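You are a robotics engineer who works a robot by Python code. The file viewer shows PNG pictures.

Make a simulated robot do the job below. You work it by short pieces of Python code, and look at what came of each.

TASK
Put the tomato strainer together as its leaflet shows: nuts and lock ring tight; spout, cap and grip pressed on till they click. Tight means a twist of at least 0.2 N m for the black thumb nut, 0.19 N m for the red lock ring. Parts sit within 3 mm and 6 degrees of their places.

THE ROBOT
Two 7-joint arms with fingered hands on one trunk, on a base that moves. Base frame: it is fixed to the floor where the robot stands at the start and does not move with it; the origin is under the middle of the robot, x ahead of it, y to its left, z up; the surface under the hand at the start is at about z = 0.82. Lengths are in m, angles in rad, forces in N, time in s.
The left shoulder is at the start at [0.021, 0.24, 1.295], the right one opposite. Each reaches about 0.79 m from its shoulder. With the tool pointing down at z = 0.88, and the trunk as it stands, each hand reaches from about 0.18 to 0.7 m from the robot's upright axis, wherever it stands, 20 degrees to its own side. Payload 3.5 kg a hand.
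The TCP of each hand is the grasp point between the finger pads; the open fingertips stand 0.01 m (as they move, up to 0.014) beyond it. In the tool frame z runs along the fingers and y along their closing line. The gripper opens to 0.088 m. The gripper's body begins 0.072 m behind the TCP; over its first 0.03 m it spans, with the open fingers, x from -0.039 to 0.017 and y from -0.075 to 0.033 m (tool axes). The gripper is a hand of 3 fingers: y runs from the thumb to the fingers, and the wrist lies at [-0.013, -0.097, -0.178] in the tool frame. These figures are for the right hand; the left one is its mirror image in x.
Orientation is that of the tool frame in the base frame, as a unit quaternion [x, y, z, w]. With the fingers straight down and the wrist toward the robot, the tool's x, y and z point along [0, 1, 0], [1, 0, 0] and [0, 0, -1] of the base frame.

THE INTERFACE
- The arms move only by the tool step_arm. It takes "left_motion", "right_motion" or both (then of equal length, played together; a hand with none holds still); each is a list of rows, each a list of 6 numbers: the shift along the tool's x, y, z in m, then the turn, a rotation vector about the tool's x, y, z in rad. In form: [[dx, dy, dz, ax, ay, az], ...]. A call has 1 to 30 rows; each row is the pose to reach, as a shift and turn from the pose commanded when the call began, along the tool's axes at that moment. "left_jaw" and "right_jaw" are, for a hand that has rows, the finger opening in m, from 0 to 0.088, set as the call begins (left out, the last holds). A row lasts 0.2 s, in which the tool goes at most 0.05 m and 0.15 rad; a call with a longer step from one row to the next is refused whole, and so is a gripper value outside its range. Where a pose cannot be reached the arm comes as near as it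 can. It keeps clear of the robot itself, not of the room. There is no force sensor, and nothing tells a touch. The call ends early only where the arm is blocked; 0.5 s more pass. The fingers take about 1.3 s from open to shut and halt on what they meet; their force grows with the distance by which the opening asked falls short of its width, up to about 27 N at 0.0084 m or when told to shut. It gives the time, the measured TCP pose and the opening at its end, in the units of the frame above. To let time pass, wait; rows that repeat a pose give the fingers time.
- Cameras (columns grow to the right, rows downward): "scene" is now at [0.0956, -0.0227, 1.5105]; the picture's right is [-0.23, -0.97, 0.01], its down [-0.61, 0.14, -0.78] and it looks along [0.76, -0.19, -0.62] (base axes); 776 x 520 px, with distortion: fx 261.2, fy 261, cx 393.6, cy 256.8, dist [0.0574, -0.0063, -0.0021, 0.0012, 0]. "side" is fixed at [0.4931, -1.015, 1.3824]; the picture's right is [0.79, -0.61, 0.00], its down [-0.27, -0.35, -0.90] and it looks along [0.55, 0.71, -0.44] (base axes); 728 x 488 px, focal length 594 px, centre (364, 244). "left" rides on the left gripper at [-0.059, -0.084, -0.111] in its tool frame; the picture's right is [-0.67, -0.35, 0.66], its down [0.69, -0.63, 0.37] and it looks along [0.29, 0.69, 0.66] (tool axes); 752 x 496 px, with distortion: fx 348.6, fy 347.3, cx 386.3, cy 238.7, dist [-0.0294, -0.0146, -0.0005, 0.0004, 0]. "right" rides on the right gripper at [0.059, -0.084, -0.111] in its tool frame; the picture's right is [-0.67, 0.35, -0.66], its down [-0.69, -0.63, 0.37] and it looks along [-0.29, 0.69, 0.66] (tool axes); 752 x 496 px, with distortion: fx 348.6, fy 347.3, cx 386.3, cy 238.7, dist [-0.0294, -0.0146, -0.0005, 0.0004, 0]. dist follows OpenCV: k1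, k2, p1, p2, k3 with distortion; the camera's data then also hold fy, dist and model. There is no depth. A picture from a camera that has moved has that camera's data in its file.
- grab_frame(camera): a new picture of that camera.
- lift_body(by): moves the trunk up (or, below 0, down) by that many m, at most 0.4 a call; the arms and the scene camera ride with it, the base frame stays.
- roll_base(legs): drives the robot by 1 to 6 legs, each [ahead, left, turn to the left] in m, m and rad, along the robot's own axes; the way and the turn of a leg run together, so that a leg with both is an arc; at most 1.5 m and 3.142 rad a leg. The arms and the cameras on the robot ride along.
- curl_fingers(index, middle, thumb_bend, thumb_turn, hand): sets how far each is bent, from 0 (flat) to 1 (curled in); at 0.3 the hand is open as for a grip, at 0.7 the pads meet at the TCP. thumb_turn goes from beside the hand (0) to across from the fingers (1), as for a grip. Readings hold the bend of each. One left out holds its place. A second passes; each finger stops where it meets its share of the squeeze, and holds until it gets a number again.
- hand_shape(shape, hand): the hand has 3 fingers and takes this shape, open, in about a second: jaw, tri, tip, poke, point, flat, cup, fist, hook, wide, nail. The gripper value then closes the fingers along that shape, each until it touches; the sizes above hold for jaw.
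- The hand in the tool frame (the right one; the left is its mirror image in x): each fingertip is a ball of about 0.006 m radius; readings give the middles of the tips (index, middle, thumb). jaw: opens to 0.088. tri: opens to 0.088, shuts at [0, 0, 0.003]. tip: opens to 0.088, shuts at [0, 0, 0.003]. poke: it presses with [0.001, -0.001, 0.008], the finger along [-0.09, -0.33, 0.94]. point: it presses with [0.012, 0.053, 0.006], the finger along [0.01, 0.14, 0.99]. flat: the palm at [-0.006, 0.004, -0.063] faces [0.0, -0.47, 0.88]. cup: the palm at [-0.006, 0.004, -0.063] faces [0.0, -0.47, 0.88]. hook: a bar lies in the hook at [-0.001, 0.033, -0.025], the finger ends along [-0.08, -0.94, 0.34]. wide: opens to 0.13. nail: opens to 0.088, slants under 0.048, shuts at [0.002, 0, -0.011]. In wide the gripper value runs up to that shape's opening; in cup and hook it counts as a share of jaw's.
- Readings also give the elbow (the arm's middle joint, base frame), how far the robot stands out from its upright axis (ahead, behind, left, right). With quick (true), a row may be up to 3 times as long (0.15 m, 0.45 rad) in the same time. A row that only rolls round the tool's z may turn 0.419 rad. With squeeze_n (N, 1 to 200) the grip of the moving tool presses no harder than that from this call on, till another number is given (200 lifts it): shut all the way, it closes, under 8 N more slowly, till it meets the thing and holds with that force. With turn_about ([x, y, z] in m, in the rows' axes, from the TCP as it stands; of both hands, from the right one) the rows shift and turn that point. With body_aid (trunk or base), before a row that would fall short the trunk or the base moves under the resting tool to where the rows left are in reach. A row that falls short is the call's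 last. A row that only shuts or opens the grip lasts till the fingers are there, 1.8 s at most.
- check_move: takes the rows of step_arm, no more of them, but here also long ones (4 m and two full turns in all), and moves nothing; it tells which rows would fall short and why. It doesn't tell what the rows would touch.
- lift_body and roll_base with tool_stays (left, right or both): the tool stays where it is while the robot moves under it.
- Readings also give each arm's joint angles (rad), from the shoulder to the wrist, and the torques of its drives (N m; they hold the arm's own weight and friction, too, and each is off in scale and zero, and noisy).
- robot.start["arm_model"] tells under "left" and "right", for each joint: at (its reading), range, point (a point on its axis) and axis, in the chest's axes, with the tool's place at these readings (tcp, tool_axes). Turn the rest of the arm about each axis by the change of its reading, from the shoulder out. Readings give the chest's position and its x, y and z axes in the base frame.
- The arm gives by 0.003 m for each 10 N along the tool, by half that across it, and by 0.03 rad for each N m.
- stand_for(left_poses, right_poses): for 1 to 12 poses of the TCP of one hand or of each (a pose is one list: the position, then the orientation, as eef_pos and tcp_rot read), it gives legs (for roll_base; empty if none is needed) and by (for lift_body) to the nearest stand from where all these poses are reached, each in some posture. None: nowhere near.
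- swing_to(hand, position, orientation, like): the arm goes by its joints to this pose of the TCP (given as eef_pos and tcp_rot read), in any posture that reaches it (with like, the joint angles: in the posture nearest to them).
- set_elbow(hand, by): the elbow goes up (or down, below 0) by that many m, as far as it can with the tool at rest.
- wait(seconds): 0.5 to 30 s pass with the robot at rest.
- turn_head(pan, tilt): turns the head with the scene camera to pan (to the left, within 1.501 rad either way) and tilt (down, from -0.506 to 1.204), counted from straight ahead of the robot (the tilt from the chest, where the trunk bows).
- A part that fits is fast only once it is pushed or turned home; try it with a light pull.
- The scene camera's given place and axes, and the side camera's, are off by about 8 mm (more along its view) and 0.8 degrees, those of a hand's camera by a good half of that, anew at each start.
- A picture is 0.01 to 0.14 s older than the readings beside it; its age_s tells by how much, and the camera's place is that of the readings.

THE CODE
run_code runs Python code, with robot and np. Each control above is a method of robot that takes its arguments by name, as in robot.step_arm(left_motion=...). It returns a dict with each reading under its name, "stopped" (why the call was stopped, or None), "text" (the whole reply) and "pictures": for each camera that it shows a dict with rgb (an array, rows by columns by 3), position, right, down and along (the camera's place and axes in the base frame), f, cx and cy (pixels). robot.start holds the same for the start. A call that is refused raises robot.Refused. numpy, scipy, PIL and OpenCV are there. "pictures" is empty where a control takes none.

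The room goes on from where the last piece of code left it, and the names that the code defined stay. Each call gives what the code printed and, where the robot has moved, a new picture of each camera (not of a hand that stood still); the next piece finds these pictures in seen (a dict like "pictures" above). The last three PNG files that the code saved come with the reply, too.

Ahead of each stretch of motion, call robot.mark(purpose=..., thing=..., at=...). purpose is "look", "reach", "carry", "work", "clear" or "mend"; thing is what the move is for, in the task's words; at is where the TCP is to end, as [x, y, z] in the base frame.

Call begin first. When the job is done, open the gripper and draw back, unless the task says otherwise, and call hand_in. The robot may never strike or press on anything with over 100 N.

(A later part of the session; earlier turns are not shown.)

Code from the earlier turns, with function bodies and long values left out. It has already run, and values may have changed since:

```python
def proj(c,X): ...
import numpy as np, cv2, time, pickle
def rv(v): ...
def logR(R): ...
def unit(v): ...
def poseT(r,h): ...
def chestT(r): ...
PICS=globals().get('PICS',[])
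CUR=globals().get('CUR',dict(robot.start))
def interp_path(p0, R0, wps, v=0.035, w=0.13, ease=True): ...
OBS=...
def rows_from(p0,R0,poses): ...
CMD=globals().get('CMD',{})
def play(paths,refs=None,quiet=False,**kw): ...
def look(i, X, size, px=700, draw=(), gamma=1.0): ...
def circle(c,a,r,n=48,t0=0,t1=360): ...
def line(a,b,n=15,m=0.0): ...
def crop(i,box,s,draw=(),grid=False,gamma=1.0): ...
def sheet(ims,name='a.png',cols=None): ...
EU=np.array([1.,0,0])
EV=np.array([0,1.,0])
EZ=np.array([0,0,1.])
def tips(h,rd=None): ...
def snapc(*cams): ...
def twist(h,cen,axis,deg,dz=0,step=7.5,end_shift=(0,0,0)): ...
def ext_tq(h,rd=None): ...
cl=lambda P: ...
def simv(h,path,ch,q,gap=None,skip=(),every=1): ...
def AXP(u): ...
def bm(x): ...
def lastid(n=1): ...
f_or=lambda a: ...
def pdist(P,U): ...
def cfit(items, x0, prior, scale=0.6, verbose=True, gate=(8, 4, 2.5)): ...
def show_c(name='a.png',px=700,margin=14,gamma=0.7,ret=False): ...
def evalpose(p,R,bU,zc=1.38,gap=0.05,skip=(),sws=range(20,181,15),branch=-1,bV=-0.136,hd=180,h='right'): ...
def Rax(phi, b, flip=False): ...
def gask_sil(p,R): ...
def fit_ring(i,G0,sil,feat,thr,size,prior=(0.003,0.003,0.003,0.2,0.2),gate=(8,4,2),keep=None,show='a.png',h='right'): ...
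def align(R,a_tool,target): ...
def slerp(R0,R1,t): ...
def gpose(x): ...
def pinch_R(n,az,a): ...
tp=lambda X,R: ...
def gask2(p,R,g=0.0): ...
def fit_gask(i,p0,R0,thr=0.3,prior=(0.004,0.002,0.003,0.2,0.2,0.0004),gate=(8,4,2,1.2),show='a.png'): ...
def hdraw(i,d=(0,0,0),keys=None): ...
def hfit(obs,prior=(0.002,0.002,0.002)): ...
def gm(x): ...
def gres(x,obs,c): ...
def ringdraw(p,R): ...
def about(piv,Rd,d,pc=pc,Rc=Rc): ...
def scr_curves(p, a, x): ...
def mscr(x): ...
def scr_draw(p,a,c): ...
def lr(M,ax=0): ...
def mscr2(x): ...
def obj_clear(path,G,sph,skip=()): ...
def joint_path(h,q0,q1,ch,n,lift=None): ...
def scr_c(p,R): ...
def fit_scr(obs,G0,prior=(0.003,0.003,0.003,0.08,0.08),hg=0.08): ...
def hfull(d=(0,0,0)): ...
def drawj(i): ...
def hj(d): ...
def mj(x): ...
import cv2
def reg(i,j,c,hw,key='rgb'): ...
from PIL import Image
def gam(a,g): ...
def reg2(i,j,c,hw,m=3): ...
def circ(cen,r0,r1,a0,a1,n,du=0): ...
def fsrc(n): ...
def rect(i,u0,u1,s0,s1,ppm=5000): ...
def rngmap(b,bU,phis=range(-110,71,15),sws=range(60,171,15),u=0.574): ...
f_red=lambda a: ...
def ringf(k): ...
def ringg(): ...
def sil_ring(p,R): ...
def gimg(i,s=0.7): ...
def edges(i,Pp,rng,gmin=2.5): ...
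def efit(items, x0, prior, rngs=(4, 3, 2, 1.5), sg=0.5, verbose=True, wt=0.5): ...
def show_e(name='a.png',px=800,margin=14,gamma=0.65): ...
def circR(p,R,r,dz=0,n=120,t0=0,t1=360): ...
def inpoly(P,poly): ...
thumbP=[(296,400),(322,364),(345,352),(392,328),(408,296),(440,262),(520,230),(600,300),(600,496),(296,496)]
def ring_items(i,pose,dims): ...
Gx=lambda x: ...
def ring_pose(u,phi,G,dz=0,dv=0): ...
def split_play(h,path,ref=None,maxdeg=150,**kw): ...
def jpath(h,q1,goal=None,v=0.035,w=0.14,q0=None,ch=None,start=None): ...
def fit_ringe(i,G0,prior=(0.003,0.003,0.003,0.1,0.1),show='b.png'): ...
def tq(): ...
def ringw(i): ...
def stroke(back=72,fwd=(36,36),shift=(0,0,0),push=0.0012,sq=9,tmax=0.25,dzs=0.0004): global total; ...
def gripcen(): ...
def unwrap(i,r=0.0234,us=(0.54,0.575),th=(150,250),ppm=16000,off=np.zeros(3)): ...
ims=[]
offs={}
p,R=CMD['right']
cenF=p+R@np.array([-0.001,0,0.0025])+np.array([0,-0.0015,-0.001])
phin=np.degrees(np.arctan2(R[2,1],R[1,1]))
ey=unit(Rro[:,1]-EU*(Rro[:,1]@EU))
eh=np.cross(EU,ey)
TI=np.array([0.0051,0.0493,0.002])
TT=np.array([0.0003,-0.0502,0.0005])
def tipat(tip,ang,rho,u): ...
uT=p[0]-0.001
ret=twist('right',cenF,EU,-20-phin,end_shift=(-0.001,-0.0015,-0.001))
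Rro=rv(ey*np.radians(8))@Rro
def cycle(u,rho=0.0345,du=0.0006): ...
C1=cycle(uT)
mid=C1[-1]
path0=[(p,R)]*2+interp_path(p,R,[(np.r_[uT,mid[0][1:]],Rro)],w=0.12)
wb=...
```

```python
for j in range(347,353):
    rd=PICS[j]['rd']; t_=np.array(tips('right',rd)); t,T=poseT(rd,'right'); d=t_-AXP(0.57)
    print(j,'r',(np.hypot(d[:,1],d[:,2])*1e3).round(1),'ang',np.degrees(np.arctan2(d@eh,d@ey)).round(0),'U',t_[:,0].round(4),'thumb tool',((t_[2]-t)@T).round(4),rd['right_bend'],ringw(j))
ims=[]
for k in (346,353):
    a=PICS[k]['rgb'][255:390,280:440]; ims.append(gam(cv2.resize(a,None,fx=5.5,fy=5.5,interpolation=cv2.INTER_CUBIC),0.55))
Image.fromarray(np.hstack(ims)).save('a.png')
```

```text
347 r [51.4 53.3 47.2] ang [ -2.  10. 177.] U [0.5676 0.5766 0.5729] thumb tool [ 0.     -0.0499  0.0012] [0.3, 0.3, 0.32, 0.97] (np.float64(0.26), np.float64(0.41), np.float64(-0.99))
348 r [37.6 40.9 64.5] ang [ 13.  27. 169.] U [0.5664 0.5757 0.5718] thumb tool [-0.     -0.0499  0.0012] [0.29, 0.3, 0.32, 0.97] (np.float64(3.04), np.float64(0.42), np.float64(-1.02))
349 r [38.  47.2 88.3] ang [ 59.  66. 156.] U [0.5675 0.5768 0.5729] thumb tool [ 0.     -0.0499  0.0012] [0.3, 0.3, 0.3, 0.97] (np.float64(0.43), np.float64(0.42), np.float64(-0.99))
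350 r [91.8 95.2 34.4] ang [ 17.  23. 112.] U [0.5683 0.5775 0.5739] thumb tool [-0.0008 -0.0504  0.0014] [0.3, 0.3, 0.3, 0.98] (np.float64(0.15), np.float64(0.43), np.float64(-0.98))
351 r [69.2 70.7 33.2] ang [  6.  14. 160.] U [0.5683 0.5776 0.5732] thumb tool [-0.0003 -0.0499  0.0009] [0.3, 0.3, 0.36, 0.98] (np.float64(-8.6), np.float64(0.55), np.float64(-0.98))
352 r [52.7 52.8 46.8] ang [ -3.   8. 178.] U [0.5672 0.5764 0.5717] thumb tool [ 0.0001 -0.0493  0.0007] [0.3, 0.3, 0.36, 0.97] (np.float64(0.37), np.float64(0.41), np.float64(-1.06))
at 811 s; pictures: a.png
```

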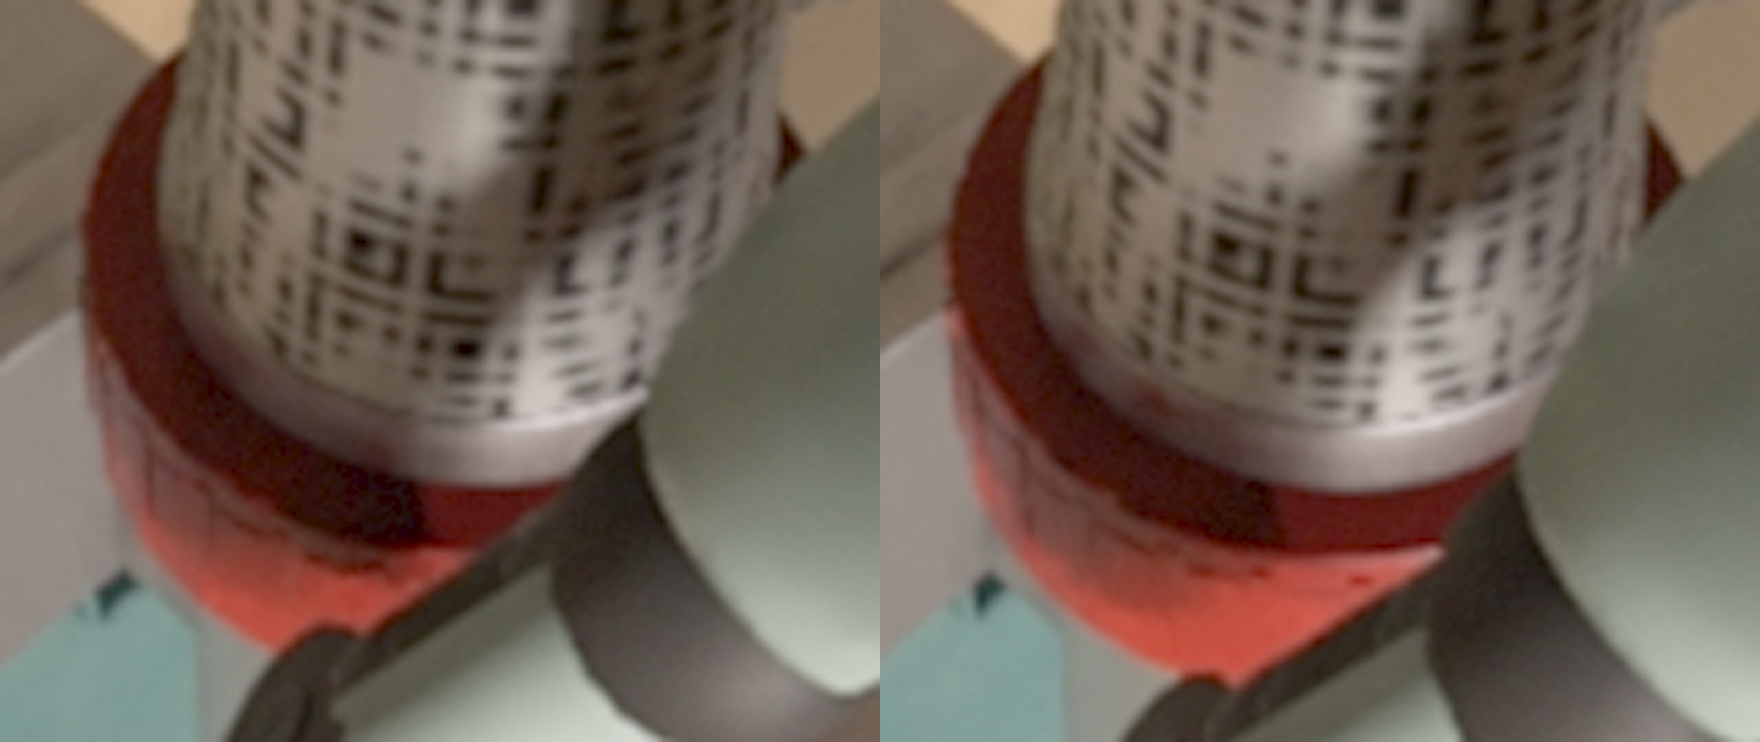

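```python
cenF=cenF-0.0025*ey-0.002*eh
def cycle(u,ri=0.0312,rt=0.0325,du=0.0004):
    P_=[tipat(TI,a,ri,u) for a in np.linspace(-8,72,6)]
    a_=tipat(TI,80,ri+0.011,u); b_=tipat(TT,105,rt+0.011,u+du)
    P_+=[a_]+[(a_[0]+(b_[0]-a_[0])*t+eh*0.003*(t<1),Rro) for t in (0.35,0.7,1)]
    P_+=[tipat(TT,a,rt,u+du) for a in np.linspace(115,178,5)]
    e_=tipat(TI,-8,ri,u+du); P_+=[((P_[-1][0]+e_[0])/2,Rro)]
    return P_
uT+=0.0008
C1=cycle(uT); C2=cycle(uT+0.0004)
for seg in (C1[:3],C1[3:13],C1[13:]+C2):
    play({'right':seg},quiet=True); f=(tq()[0]-wb)[:3]; d=np.array(tips('right'))-AXP(0.57)
    print('F y,h',round(f@ey,1),round(f@eh,1),'U',round(f[0],1),CUR['right_finger_gap'],'r',(np.hypot(d[:,1],d[:,2])*1e3).round(1))
snapc('right','side'); i,j=lastid(2); print(ringw(j))
ims=[]
for k in (353,i):
    a=PICS[k]['rgb'][255:390,280:440]; ims.append(gam(cv2.resize(a,None,fx=5.5,fy=5.5,interpolation=cv2.INTER_CUBIC),0.55))
Image.fromarray(np.hstack(ims)).save('a.png')
```

```text
F y,h -4.6 1.1 U 0.3 0.0835 r [33.9 38.3 69.2]
F y,h 0.3 -0.7 U -0.7 0.082 r [69.1 74.6 33.7]
F y,h -0.7 0.8 U -0.6 0.087 r [48.4 47.9 51.8]
pics [('right', 354), ('side', 355)]
(np.float64(2.09), np.float64(0.63), np.float64(-0.84))
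at 819 s; pictures: scene, right, side, a.png
```

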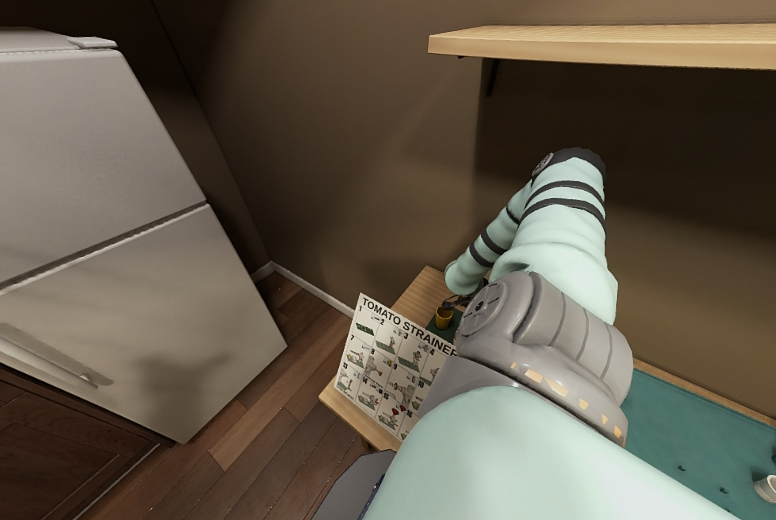

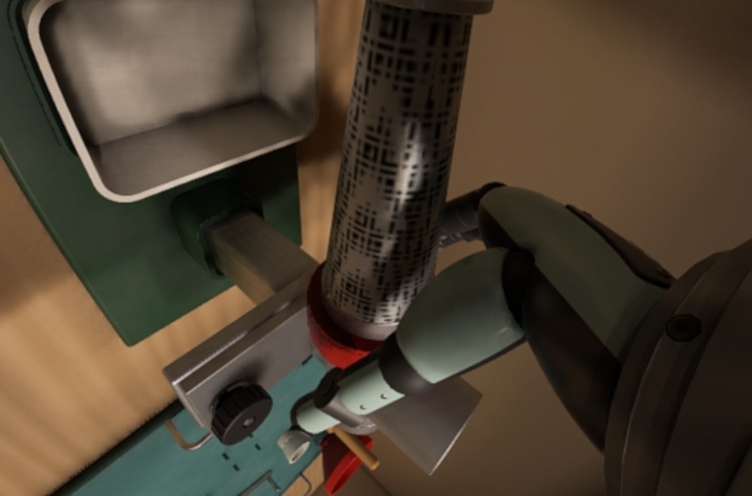

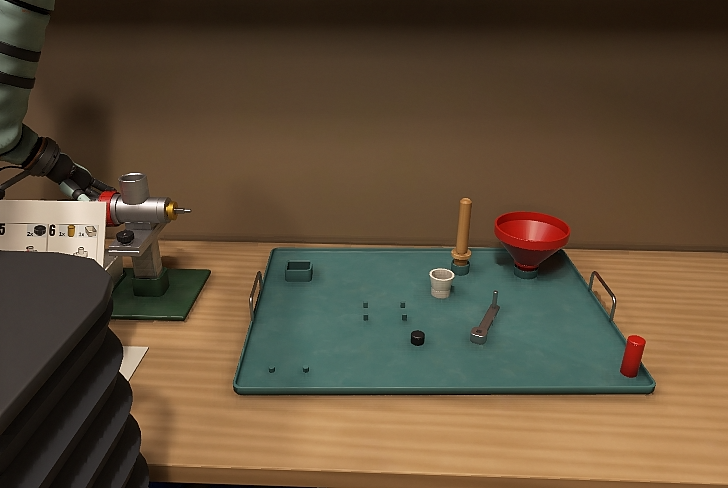

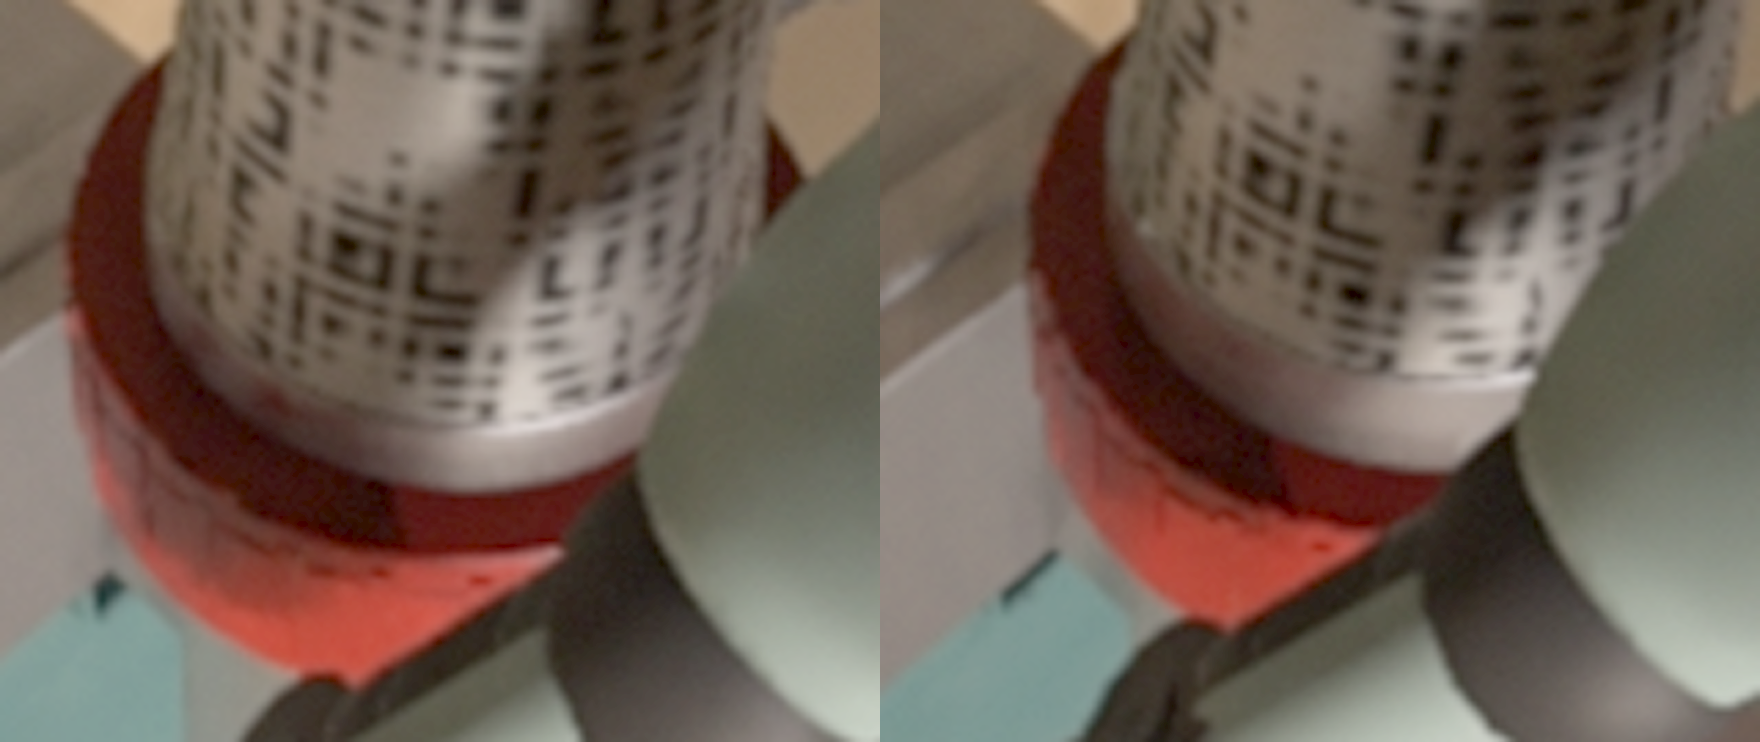

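```python
sheet([look(j,AXP(0.57),0.09,600,gamma=0.6) for j in (335,352,355)],'a.png',cols=3)
def prof(j,y0=None):
    c=PICS[j]; u=proj(c,(AXP(0.583)+[0,-0.025,0.004])[None])[0]; x,y=int(round(u[0])),int(round(u[1])); a=c['rgb'][y-4:y+5,x-9:x+8].astype(float).mean(0)
    return a
np.set_printoptions(linewidth=200)
for j in (333,335,336,339,341,343,347,349,352,355): a=prof(j); print(j,a[:,1].round(0).astype(int))
```

```text
333 [205 204 210 209  59  43  15  72  73  80  86  85  91  76  47  84  82]
335 [205 204 210 209  57  45  17  75  76  83  88  87  95  59  65  85  86]
336 [205 205 210 210  59  39  39  81  80  89  93  92  98  49  78  80  84]
339 [205 204 210 210  58  46  16  72  72  80  84  82  90  42  76  81  83]
341 [205 205 210 210  59  42  20  70  75  82  87  87  89  41  80  81  85]
343 [205 205 210 209  60  42  19  63  72  80  87  87  88  40  78  80  83]
347 [203 204 209 209  58  34  26  45  74  82  91  92  97  35  76  80  83]
349 [205 204 209 210  60  30  22  46  73  81  91  90  94  37  78  80  83]
352 [205 205 211 211  59  35  27  48  72  82  92  91  94  33  81  81  83]
355 [205 205 210 210  55  34  36  23  62  77  85  90  96  39  77  82  85]
at 819 s; pictures: a.png
```

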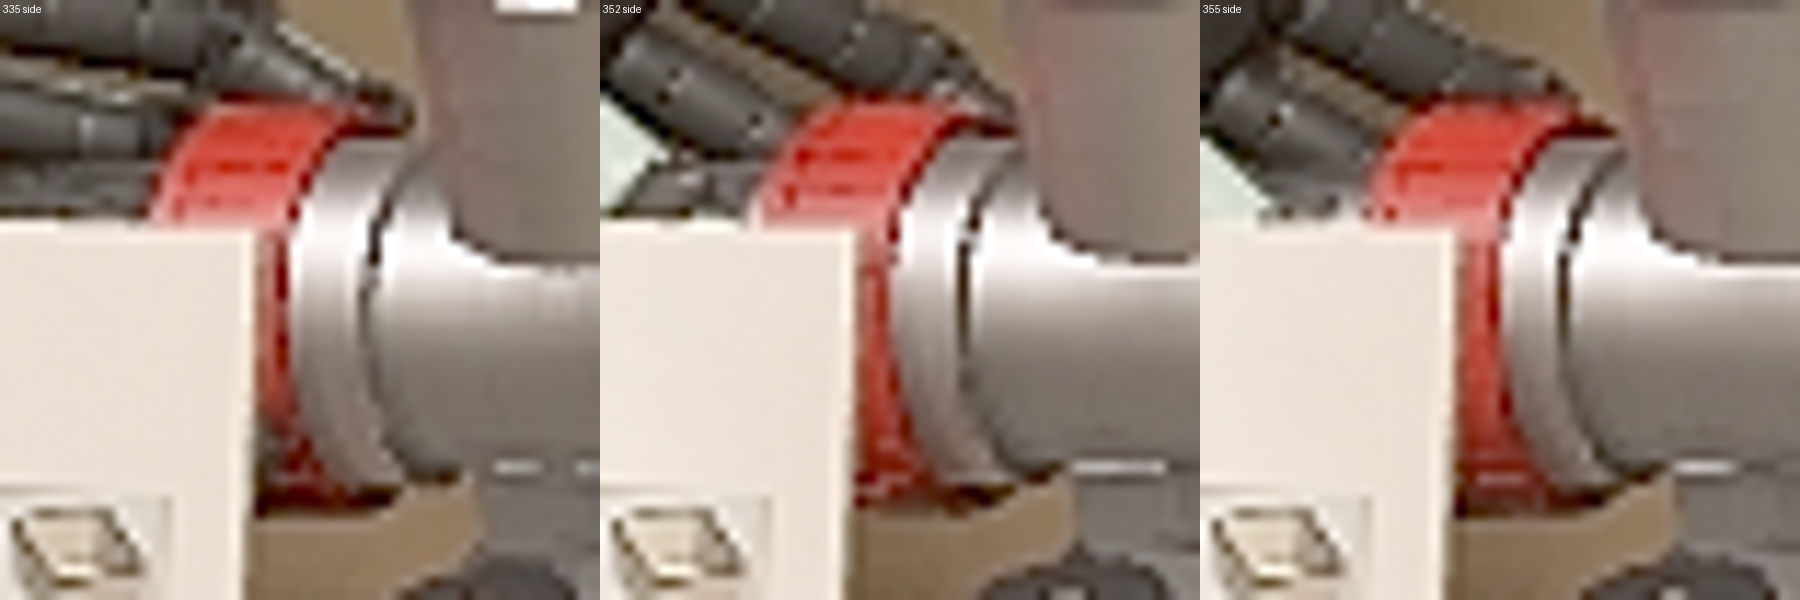

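```python
def boxe(c,hs):
    c=np.array(c); hs=np.array(hs); E=[]
    for ax in range(3):
        o=[k for k in range(3) if k!=ax]
        for s1 in(-1,1):
            for s2 in(-1,1):
                a=c.copy(); a[o[0]]+=s1*hs[o[0]]; a[o[1]]+=s2*hs[o[1]]; b=a.copy(); a[ax]-=hs[ax]; b[ax]+=hs[ax]; E.append(line(a,b,25))
    return E
ims=[]
for i in (312,314,346,354):
    dr=scr_draw(AXP(0.573),-EU,PICS[i])[:5]+[np.vstack(boxe(*OBS['postP'][1:3]))]+[cl(circle(np.array([0.6161,0.3835,0.9735]),EZ,0.0131,40))]
    ims.append(crop(PICS[i],(150,0,560,496),1.5,dr,gamma=0.6))
sheet(ims,'a.png',cols=2)
```

```text
at 819 s; pictures: a.png
```

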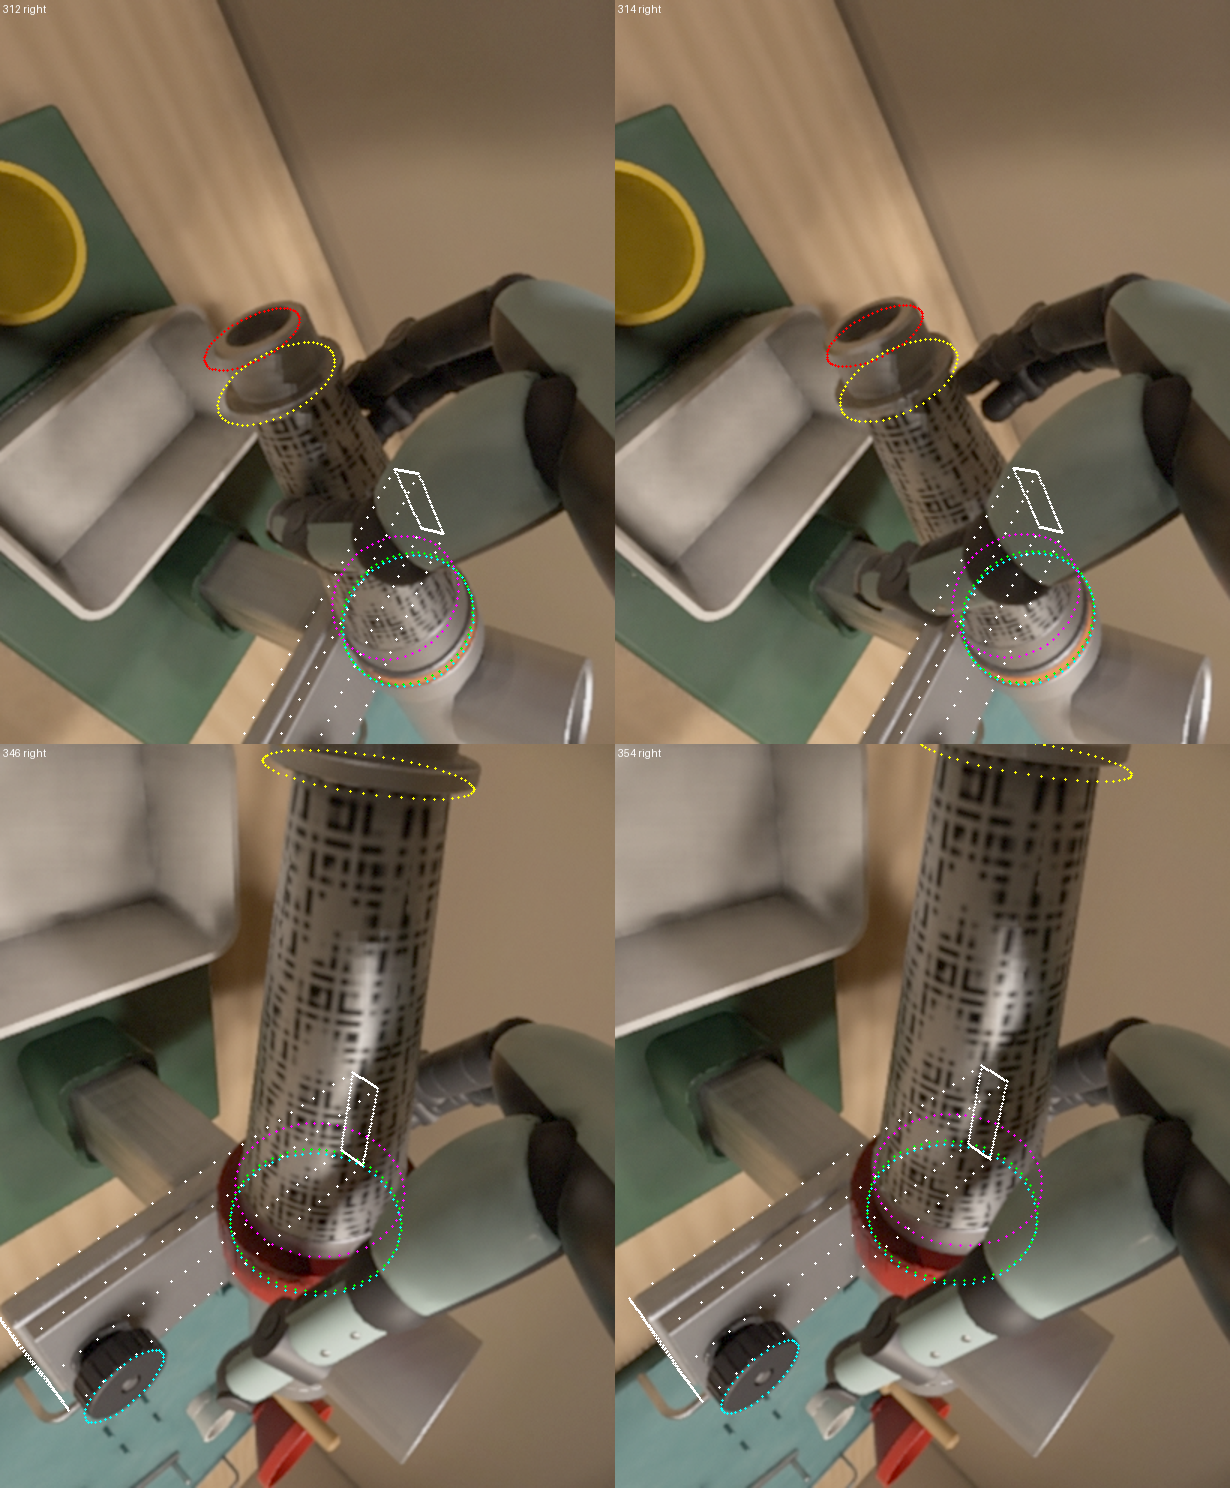

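```python
def cycle(u,ri=0.0315,rt=0.0318,du=0.0003):
    P_=[tipat(TI,a,ri,u) for a in np.linspace(2,78,6)]
    a_=tipat(TI,85,ri+0.011,u); b_=tipat(TT,105,rt+0.011,u+du)
    P_+=[a_]+[(a_[0]+(b_[0]-a_[0])*t+eh*0.003*(t<1),Rro) for t in (0.35,0.7,1)]
    P_+=[tipat(TT,a,rt,u+du) for a in np.linspace(115,176,5)]
    e_=tipat(TI,2,ri,u+du); P_+=[((P_[-1][0]+e_[0])/2,Rro)]
    return P_
def edgeU(j):
    a=prof(j)[:,1]; return a.round(0).astype(int)
uT+=0.001
for k in range(2):
    play({'right':cycle(uT)+cycle(uT+0.0006)[:14]},quiet=True); uT+=0.0012
    last=cycle(uT-0.0006)[14:]; play({'right':last},quiet=True)
    snapc('right','side'); i,j=lastid(2); print(edgeU(j),poseT(CUR,'right')[0].round(4),(tq()[0]-wb).round(2))
sheet([look(j,AXP(0.57),0.09,600,gamma=0.6) for j in (355,j-2,j)]+[crop(PICS[k],(280,250,440,410),3.75,gamma=0.55) for k in (354,i-2,i)],'a.png',cols=3)
```

```text
pics [('right', 356), ('side', 357)]
[205 204 210 210  55  30  31  34  27  71  72  77  85  40  74  81  82] [0.573  0.4455 0.992 ] [-0.3  -0.21  0.66 -0.05]
pics [('right', 358), ('side', 359)]
[205 204 211 212  54  28  29  35  12  70  75  82  90  37  81  83  85] [0.5743 0.4458 0.9935] [-0.52 -0.37  0.92 -0.07]
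at 834 s; pictures: scene, right, side, a.png
```

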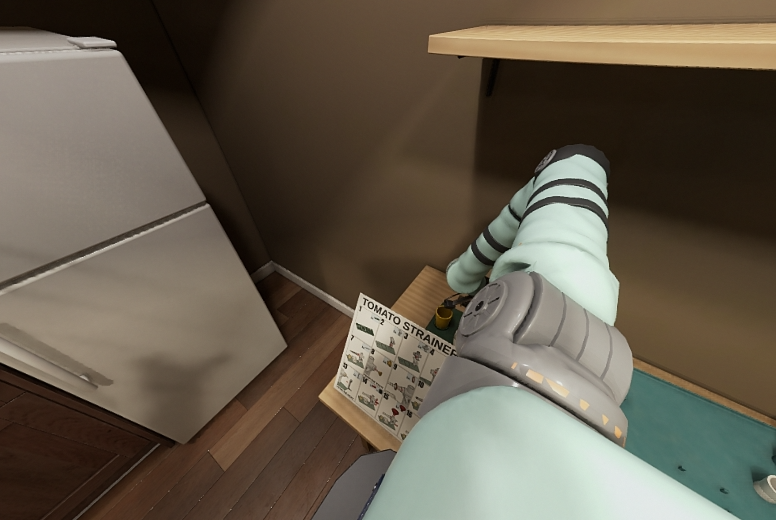

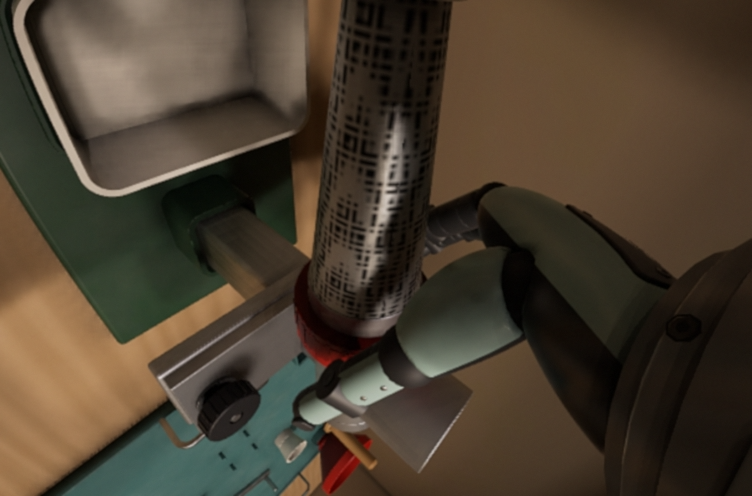

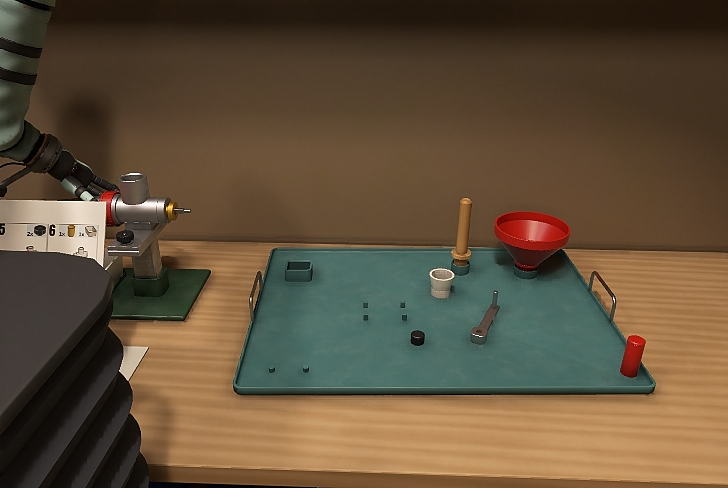

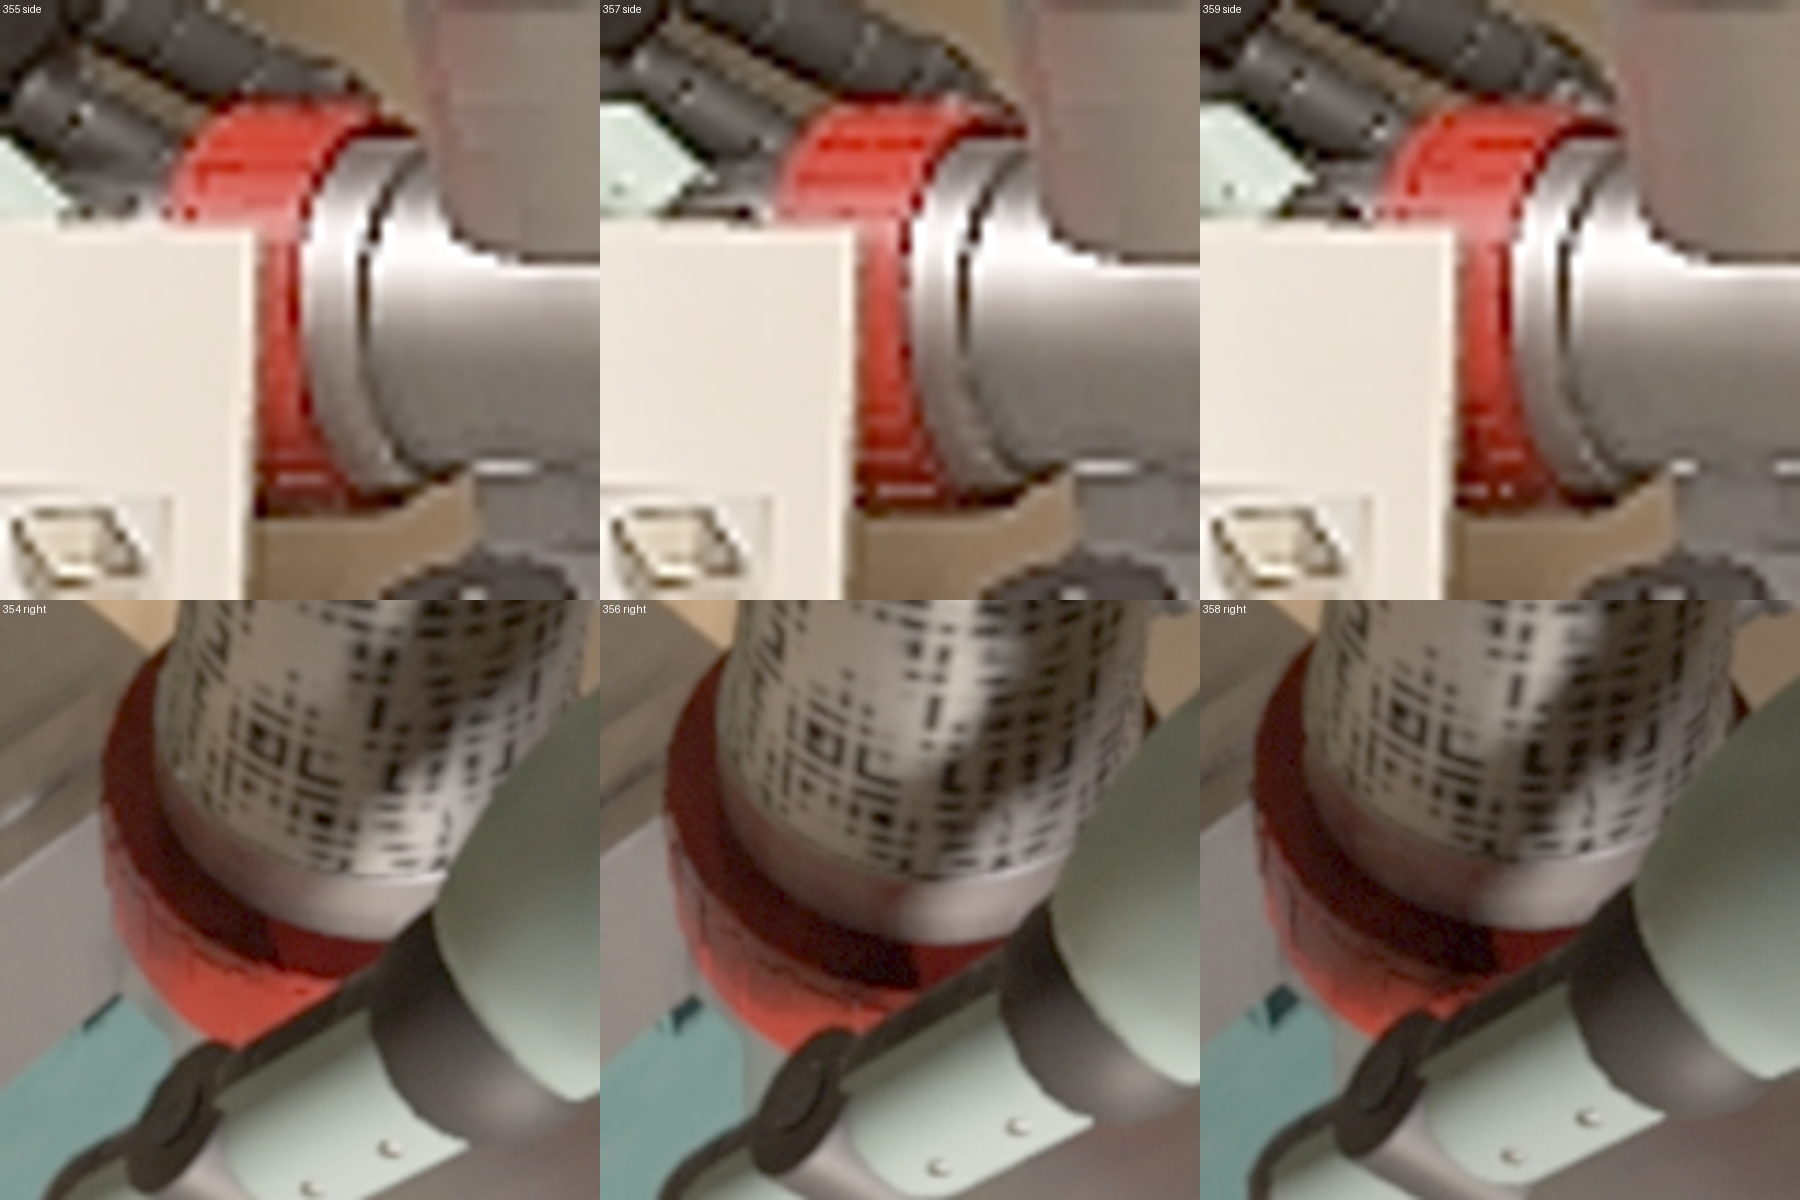

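```python
cenG=cenF+0.0005*ey; cenG[0]=uT-0.002
def gpose(phi):
    R=rv(EU*np.radians(phi+20))@Rro; t=cenG-R@np.array([-0.001,0,0.0025]); t[0]=cenG[0]; return t,R
def gturn(a,b,step=8):
    n=int(np.ceil(abs(b-a)/step)); inc=np.ones(n+1); inc[0]=inc[-1]=0.5; s=np.cumsum(inc)/inc.sum(); return [gpose(a+(b-a)*k) for k in s]
def tqa(n=3):
    W=[tq()[0]]
    return np.mean(W,0)
play({'right':gturn(-20,-48)},quiet=True,right_jaw=0.074); print('free',tqa().round(2))
play({'right':[gpose(-48)]},quiet=True,right_jaw=0.044,squeeze_n=10); print('grip',tqa().round(2),CUR['right_finger_gap'])
ph=-48
for d in (18,18,18):
    play({'right':gturn(ph,ph+d)},quiet=True); ph+=d; w=tqa(); print(ph,w.round(2),CUR['right_finger_gap'],ext_tq('right',CUR).round(2))
    if w[3]>0.3: break
snapc('right','side'); i,j=lastid(2); print(edgeU(j))
```

```text
free [-0.74 -0.03  2.06  0.14]
grip [-0.24  1.59 -0.33  0.12] 0.0622
-30 [0.17 0.6  3.75 0.22] 0.0614 [ 0.43  0.83 -0.24 -0.67 -0.18 -0.61  0.04]
-12 [-0.05  1.16  3.37  0.07] 0.061 [ 0.05  1.04 -0.13 -0.28 -0.24 -0.63 -0.04]
6 [ 0.14 -2.03  1.6   0.12] 0.0604 [-0.18 -0.27  0.01  0.51  0.31  0.01  0.02]
pics [('right', 360), ('side', 361)]
[205 204 210 211  47  33  31  35  14  62  86  96 103  38  82  84  87]
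at 840 s; pictures: scene, right, side
```

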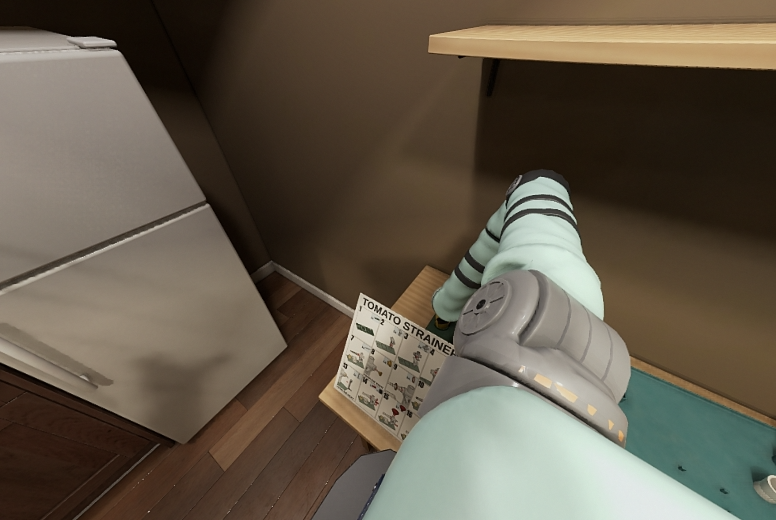

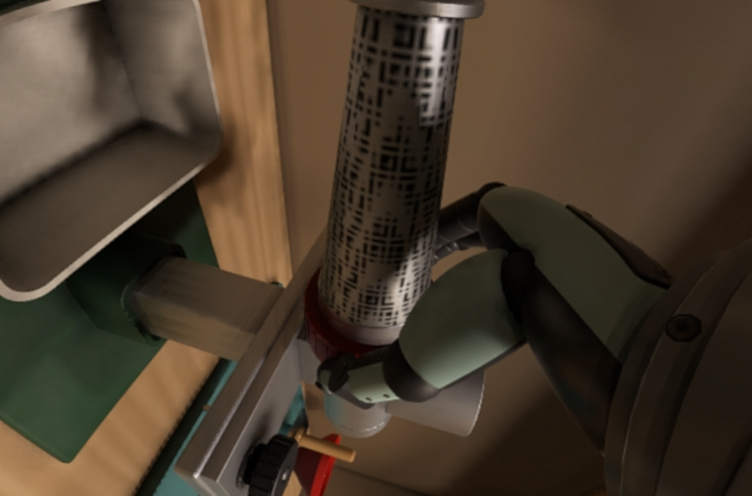

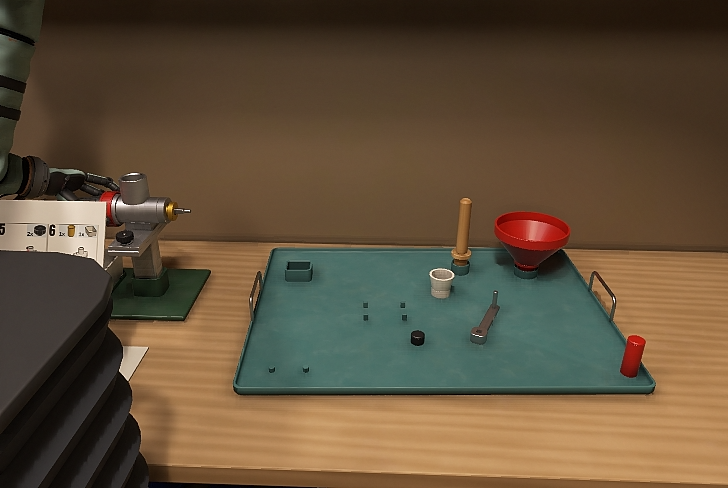

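```python
p,R=CMD['right']; C=cycle(uT)
play({'right':[(p,R)]*2+interp_path(p,R,[C[-1]],w=0.12)},quiet=True,right_jaw=0.088)
js=[]
for k in range(2):
    play({'right':cycle(uT)+cycle(uT+0.0004)[:14]},quiet=True)
    play({'right':cycle(uT+0.0004)[14:]},quiet=True); uT+=0.0008
    snapc('right','side'); i,j=lastid(2); js+=[j]; print(edgeU(j),poseT(CUR,'right')[0].round(4),(tq()[0]-wb).round(2))
sheet([look(j,AXP(0.57),0.09,600,gamma=0.6) for j in [359]+js]+[crop(PICS[k-1],(280,250,440,410),3.75,gamma=0.55) for k in [359]+js],'a.png',cols=3)
```

```text
pics [('right', 362), ('side', 363)]
[205 204 210 212  51  23  26  25  33  19  67  71  79  45  71  83  84] [0.5765 0.4461 0.9926] [-0.25 -0.25  0.25 -0.05]
pics [('right', 364), ('side', 365)]
[205 205 210 211  54  27  27  27  35  18  66  69  79  42  70  84  85] [0.5768 0.4458 0.9925] [-0.03 -0.66  0.46  0.05]
at 862 s; pictures: scene, right, side, a.png
```

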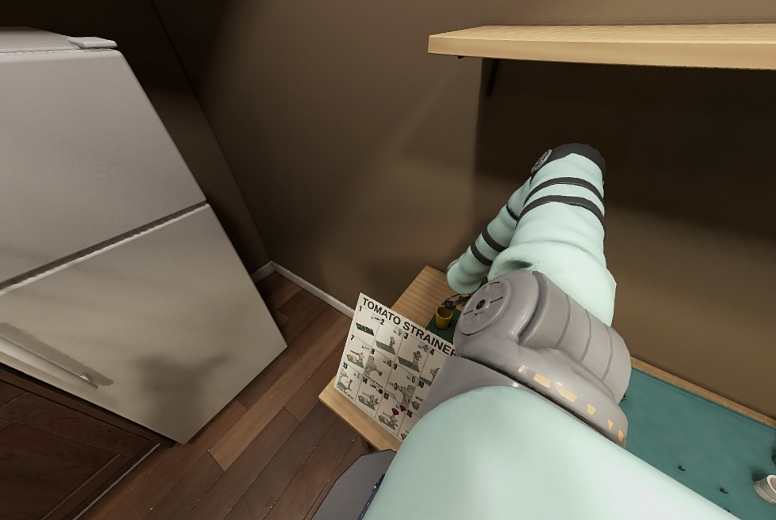

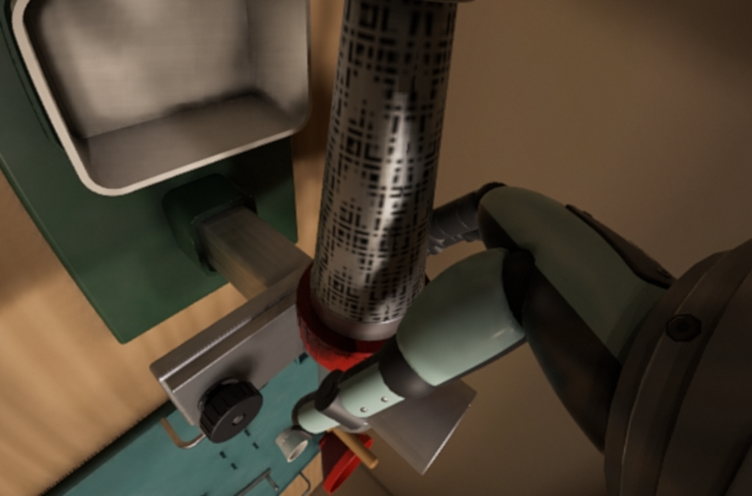

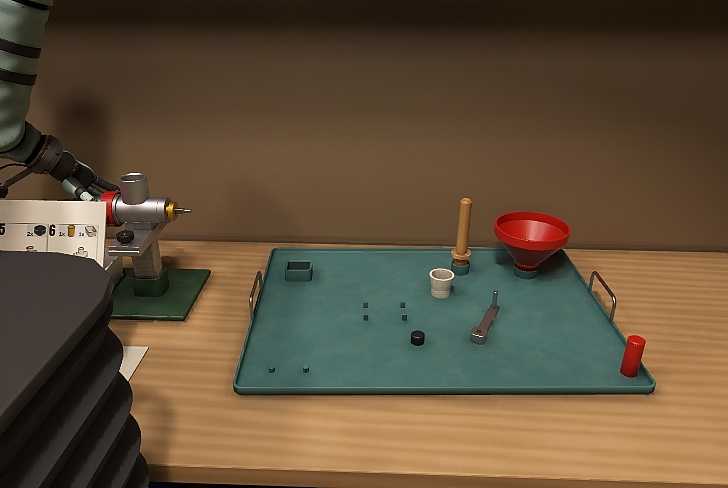

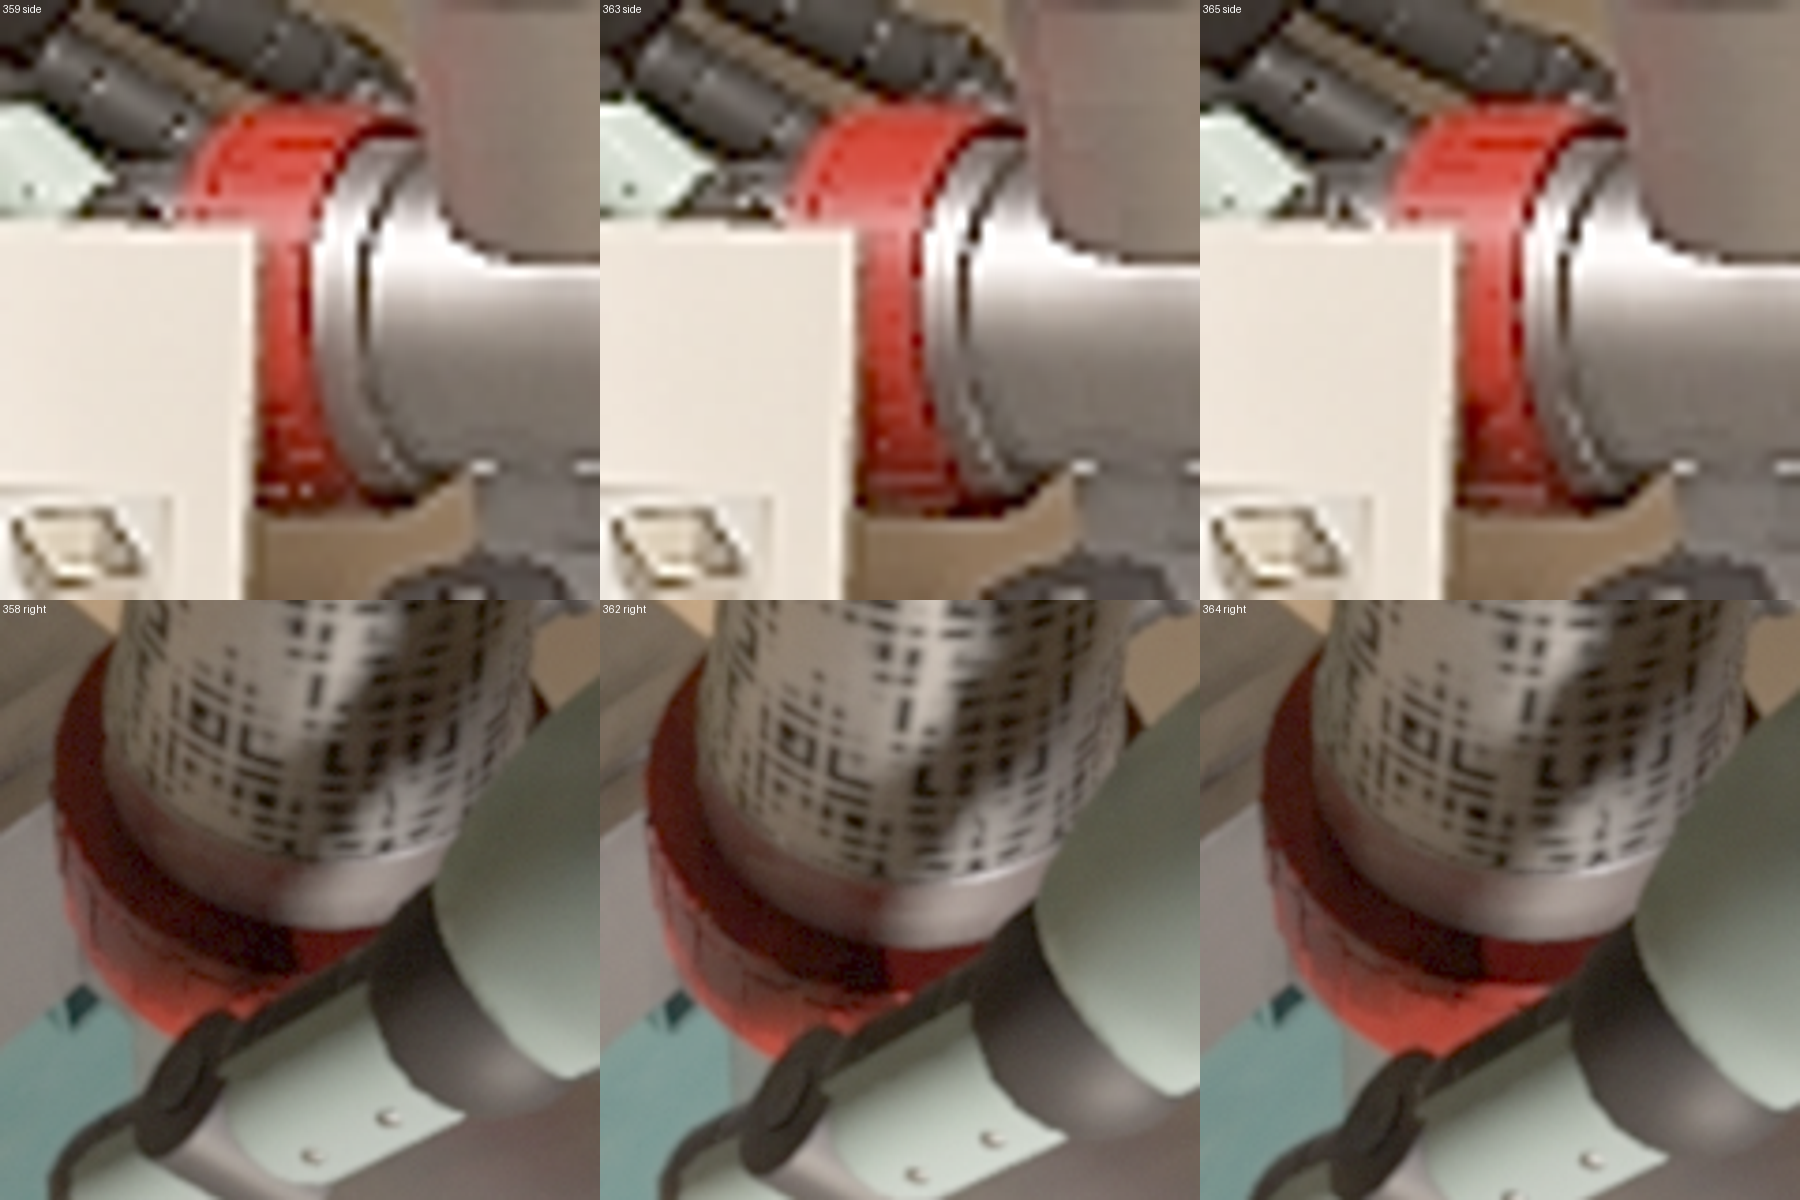

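```python
cenG[0]=uT-0.003; print(cenG)
play({'right':gturn(-20,-42)},quiet=True,right_jaw=0.074); wfree=tqa(); print('free',wfree.round(2))
play({'right':[gpose(-42)]},quiet=True,right_jaw=0.04,squeeze_n=12); print('grip',tqa().round(2),CUR['right_finger_gap'])
ph=-42; hist=[]
snapc('right'); hist.append(lastid(1))
for d in (12,12,12,12):
    play({'right':gturn(ph,ph+d)},quiet=True); ph+=d; w=tqa(); t,T=poseT(CUR,'right')
    print(ph,w.round(2),CUR['right_finger_gap'],'lag deg %.2f'%np.degrees(logR(CMD['right'][1]@T.T)[0]),((np.array(tips('right'))-t)@T)[:,0].round(4))
    snapc('right'); hist.append(lastid(1))
    if w[3]>0.42: break
sheet([crop(PICS[k],(280,270,420,410),3,gamma=0.5) for k in hist],'a.png',cols=5)
```

```text
[0.5753 0.4409 0.9866]
free [-0.5   0.17  1.15  0.13]
grip [-1.38  1.19  0.48  0.18] 0.0553
pics [('right', 366)]
-30 [-1.04  1.37  4.57  0.28] 0.0519 lag deg 0.15 [ 0.0047 -0.0087 -0.0008]
pics [('right', 367)]
-18 [-0.92  2.19  3.01  0.41] 0.0522 lag deg 0.97 [ 0.006  -0.0086 -0.0008]
pics [('right', 368)]
-6 [-0.4   1.07 -3.67  0.39] 0.0526 lag deg 0.63 [ 0.0051 -0.0086 -0.0015]
pics [('right', 369)]
6 [-1.33 -0.36  0.67  0.64] 0.0506 lag deg 0.85 [ 0.0055 -0.0088  0.0021]
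pics [('right', 370)]
at 869 s; pictures: scene, right, side
```

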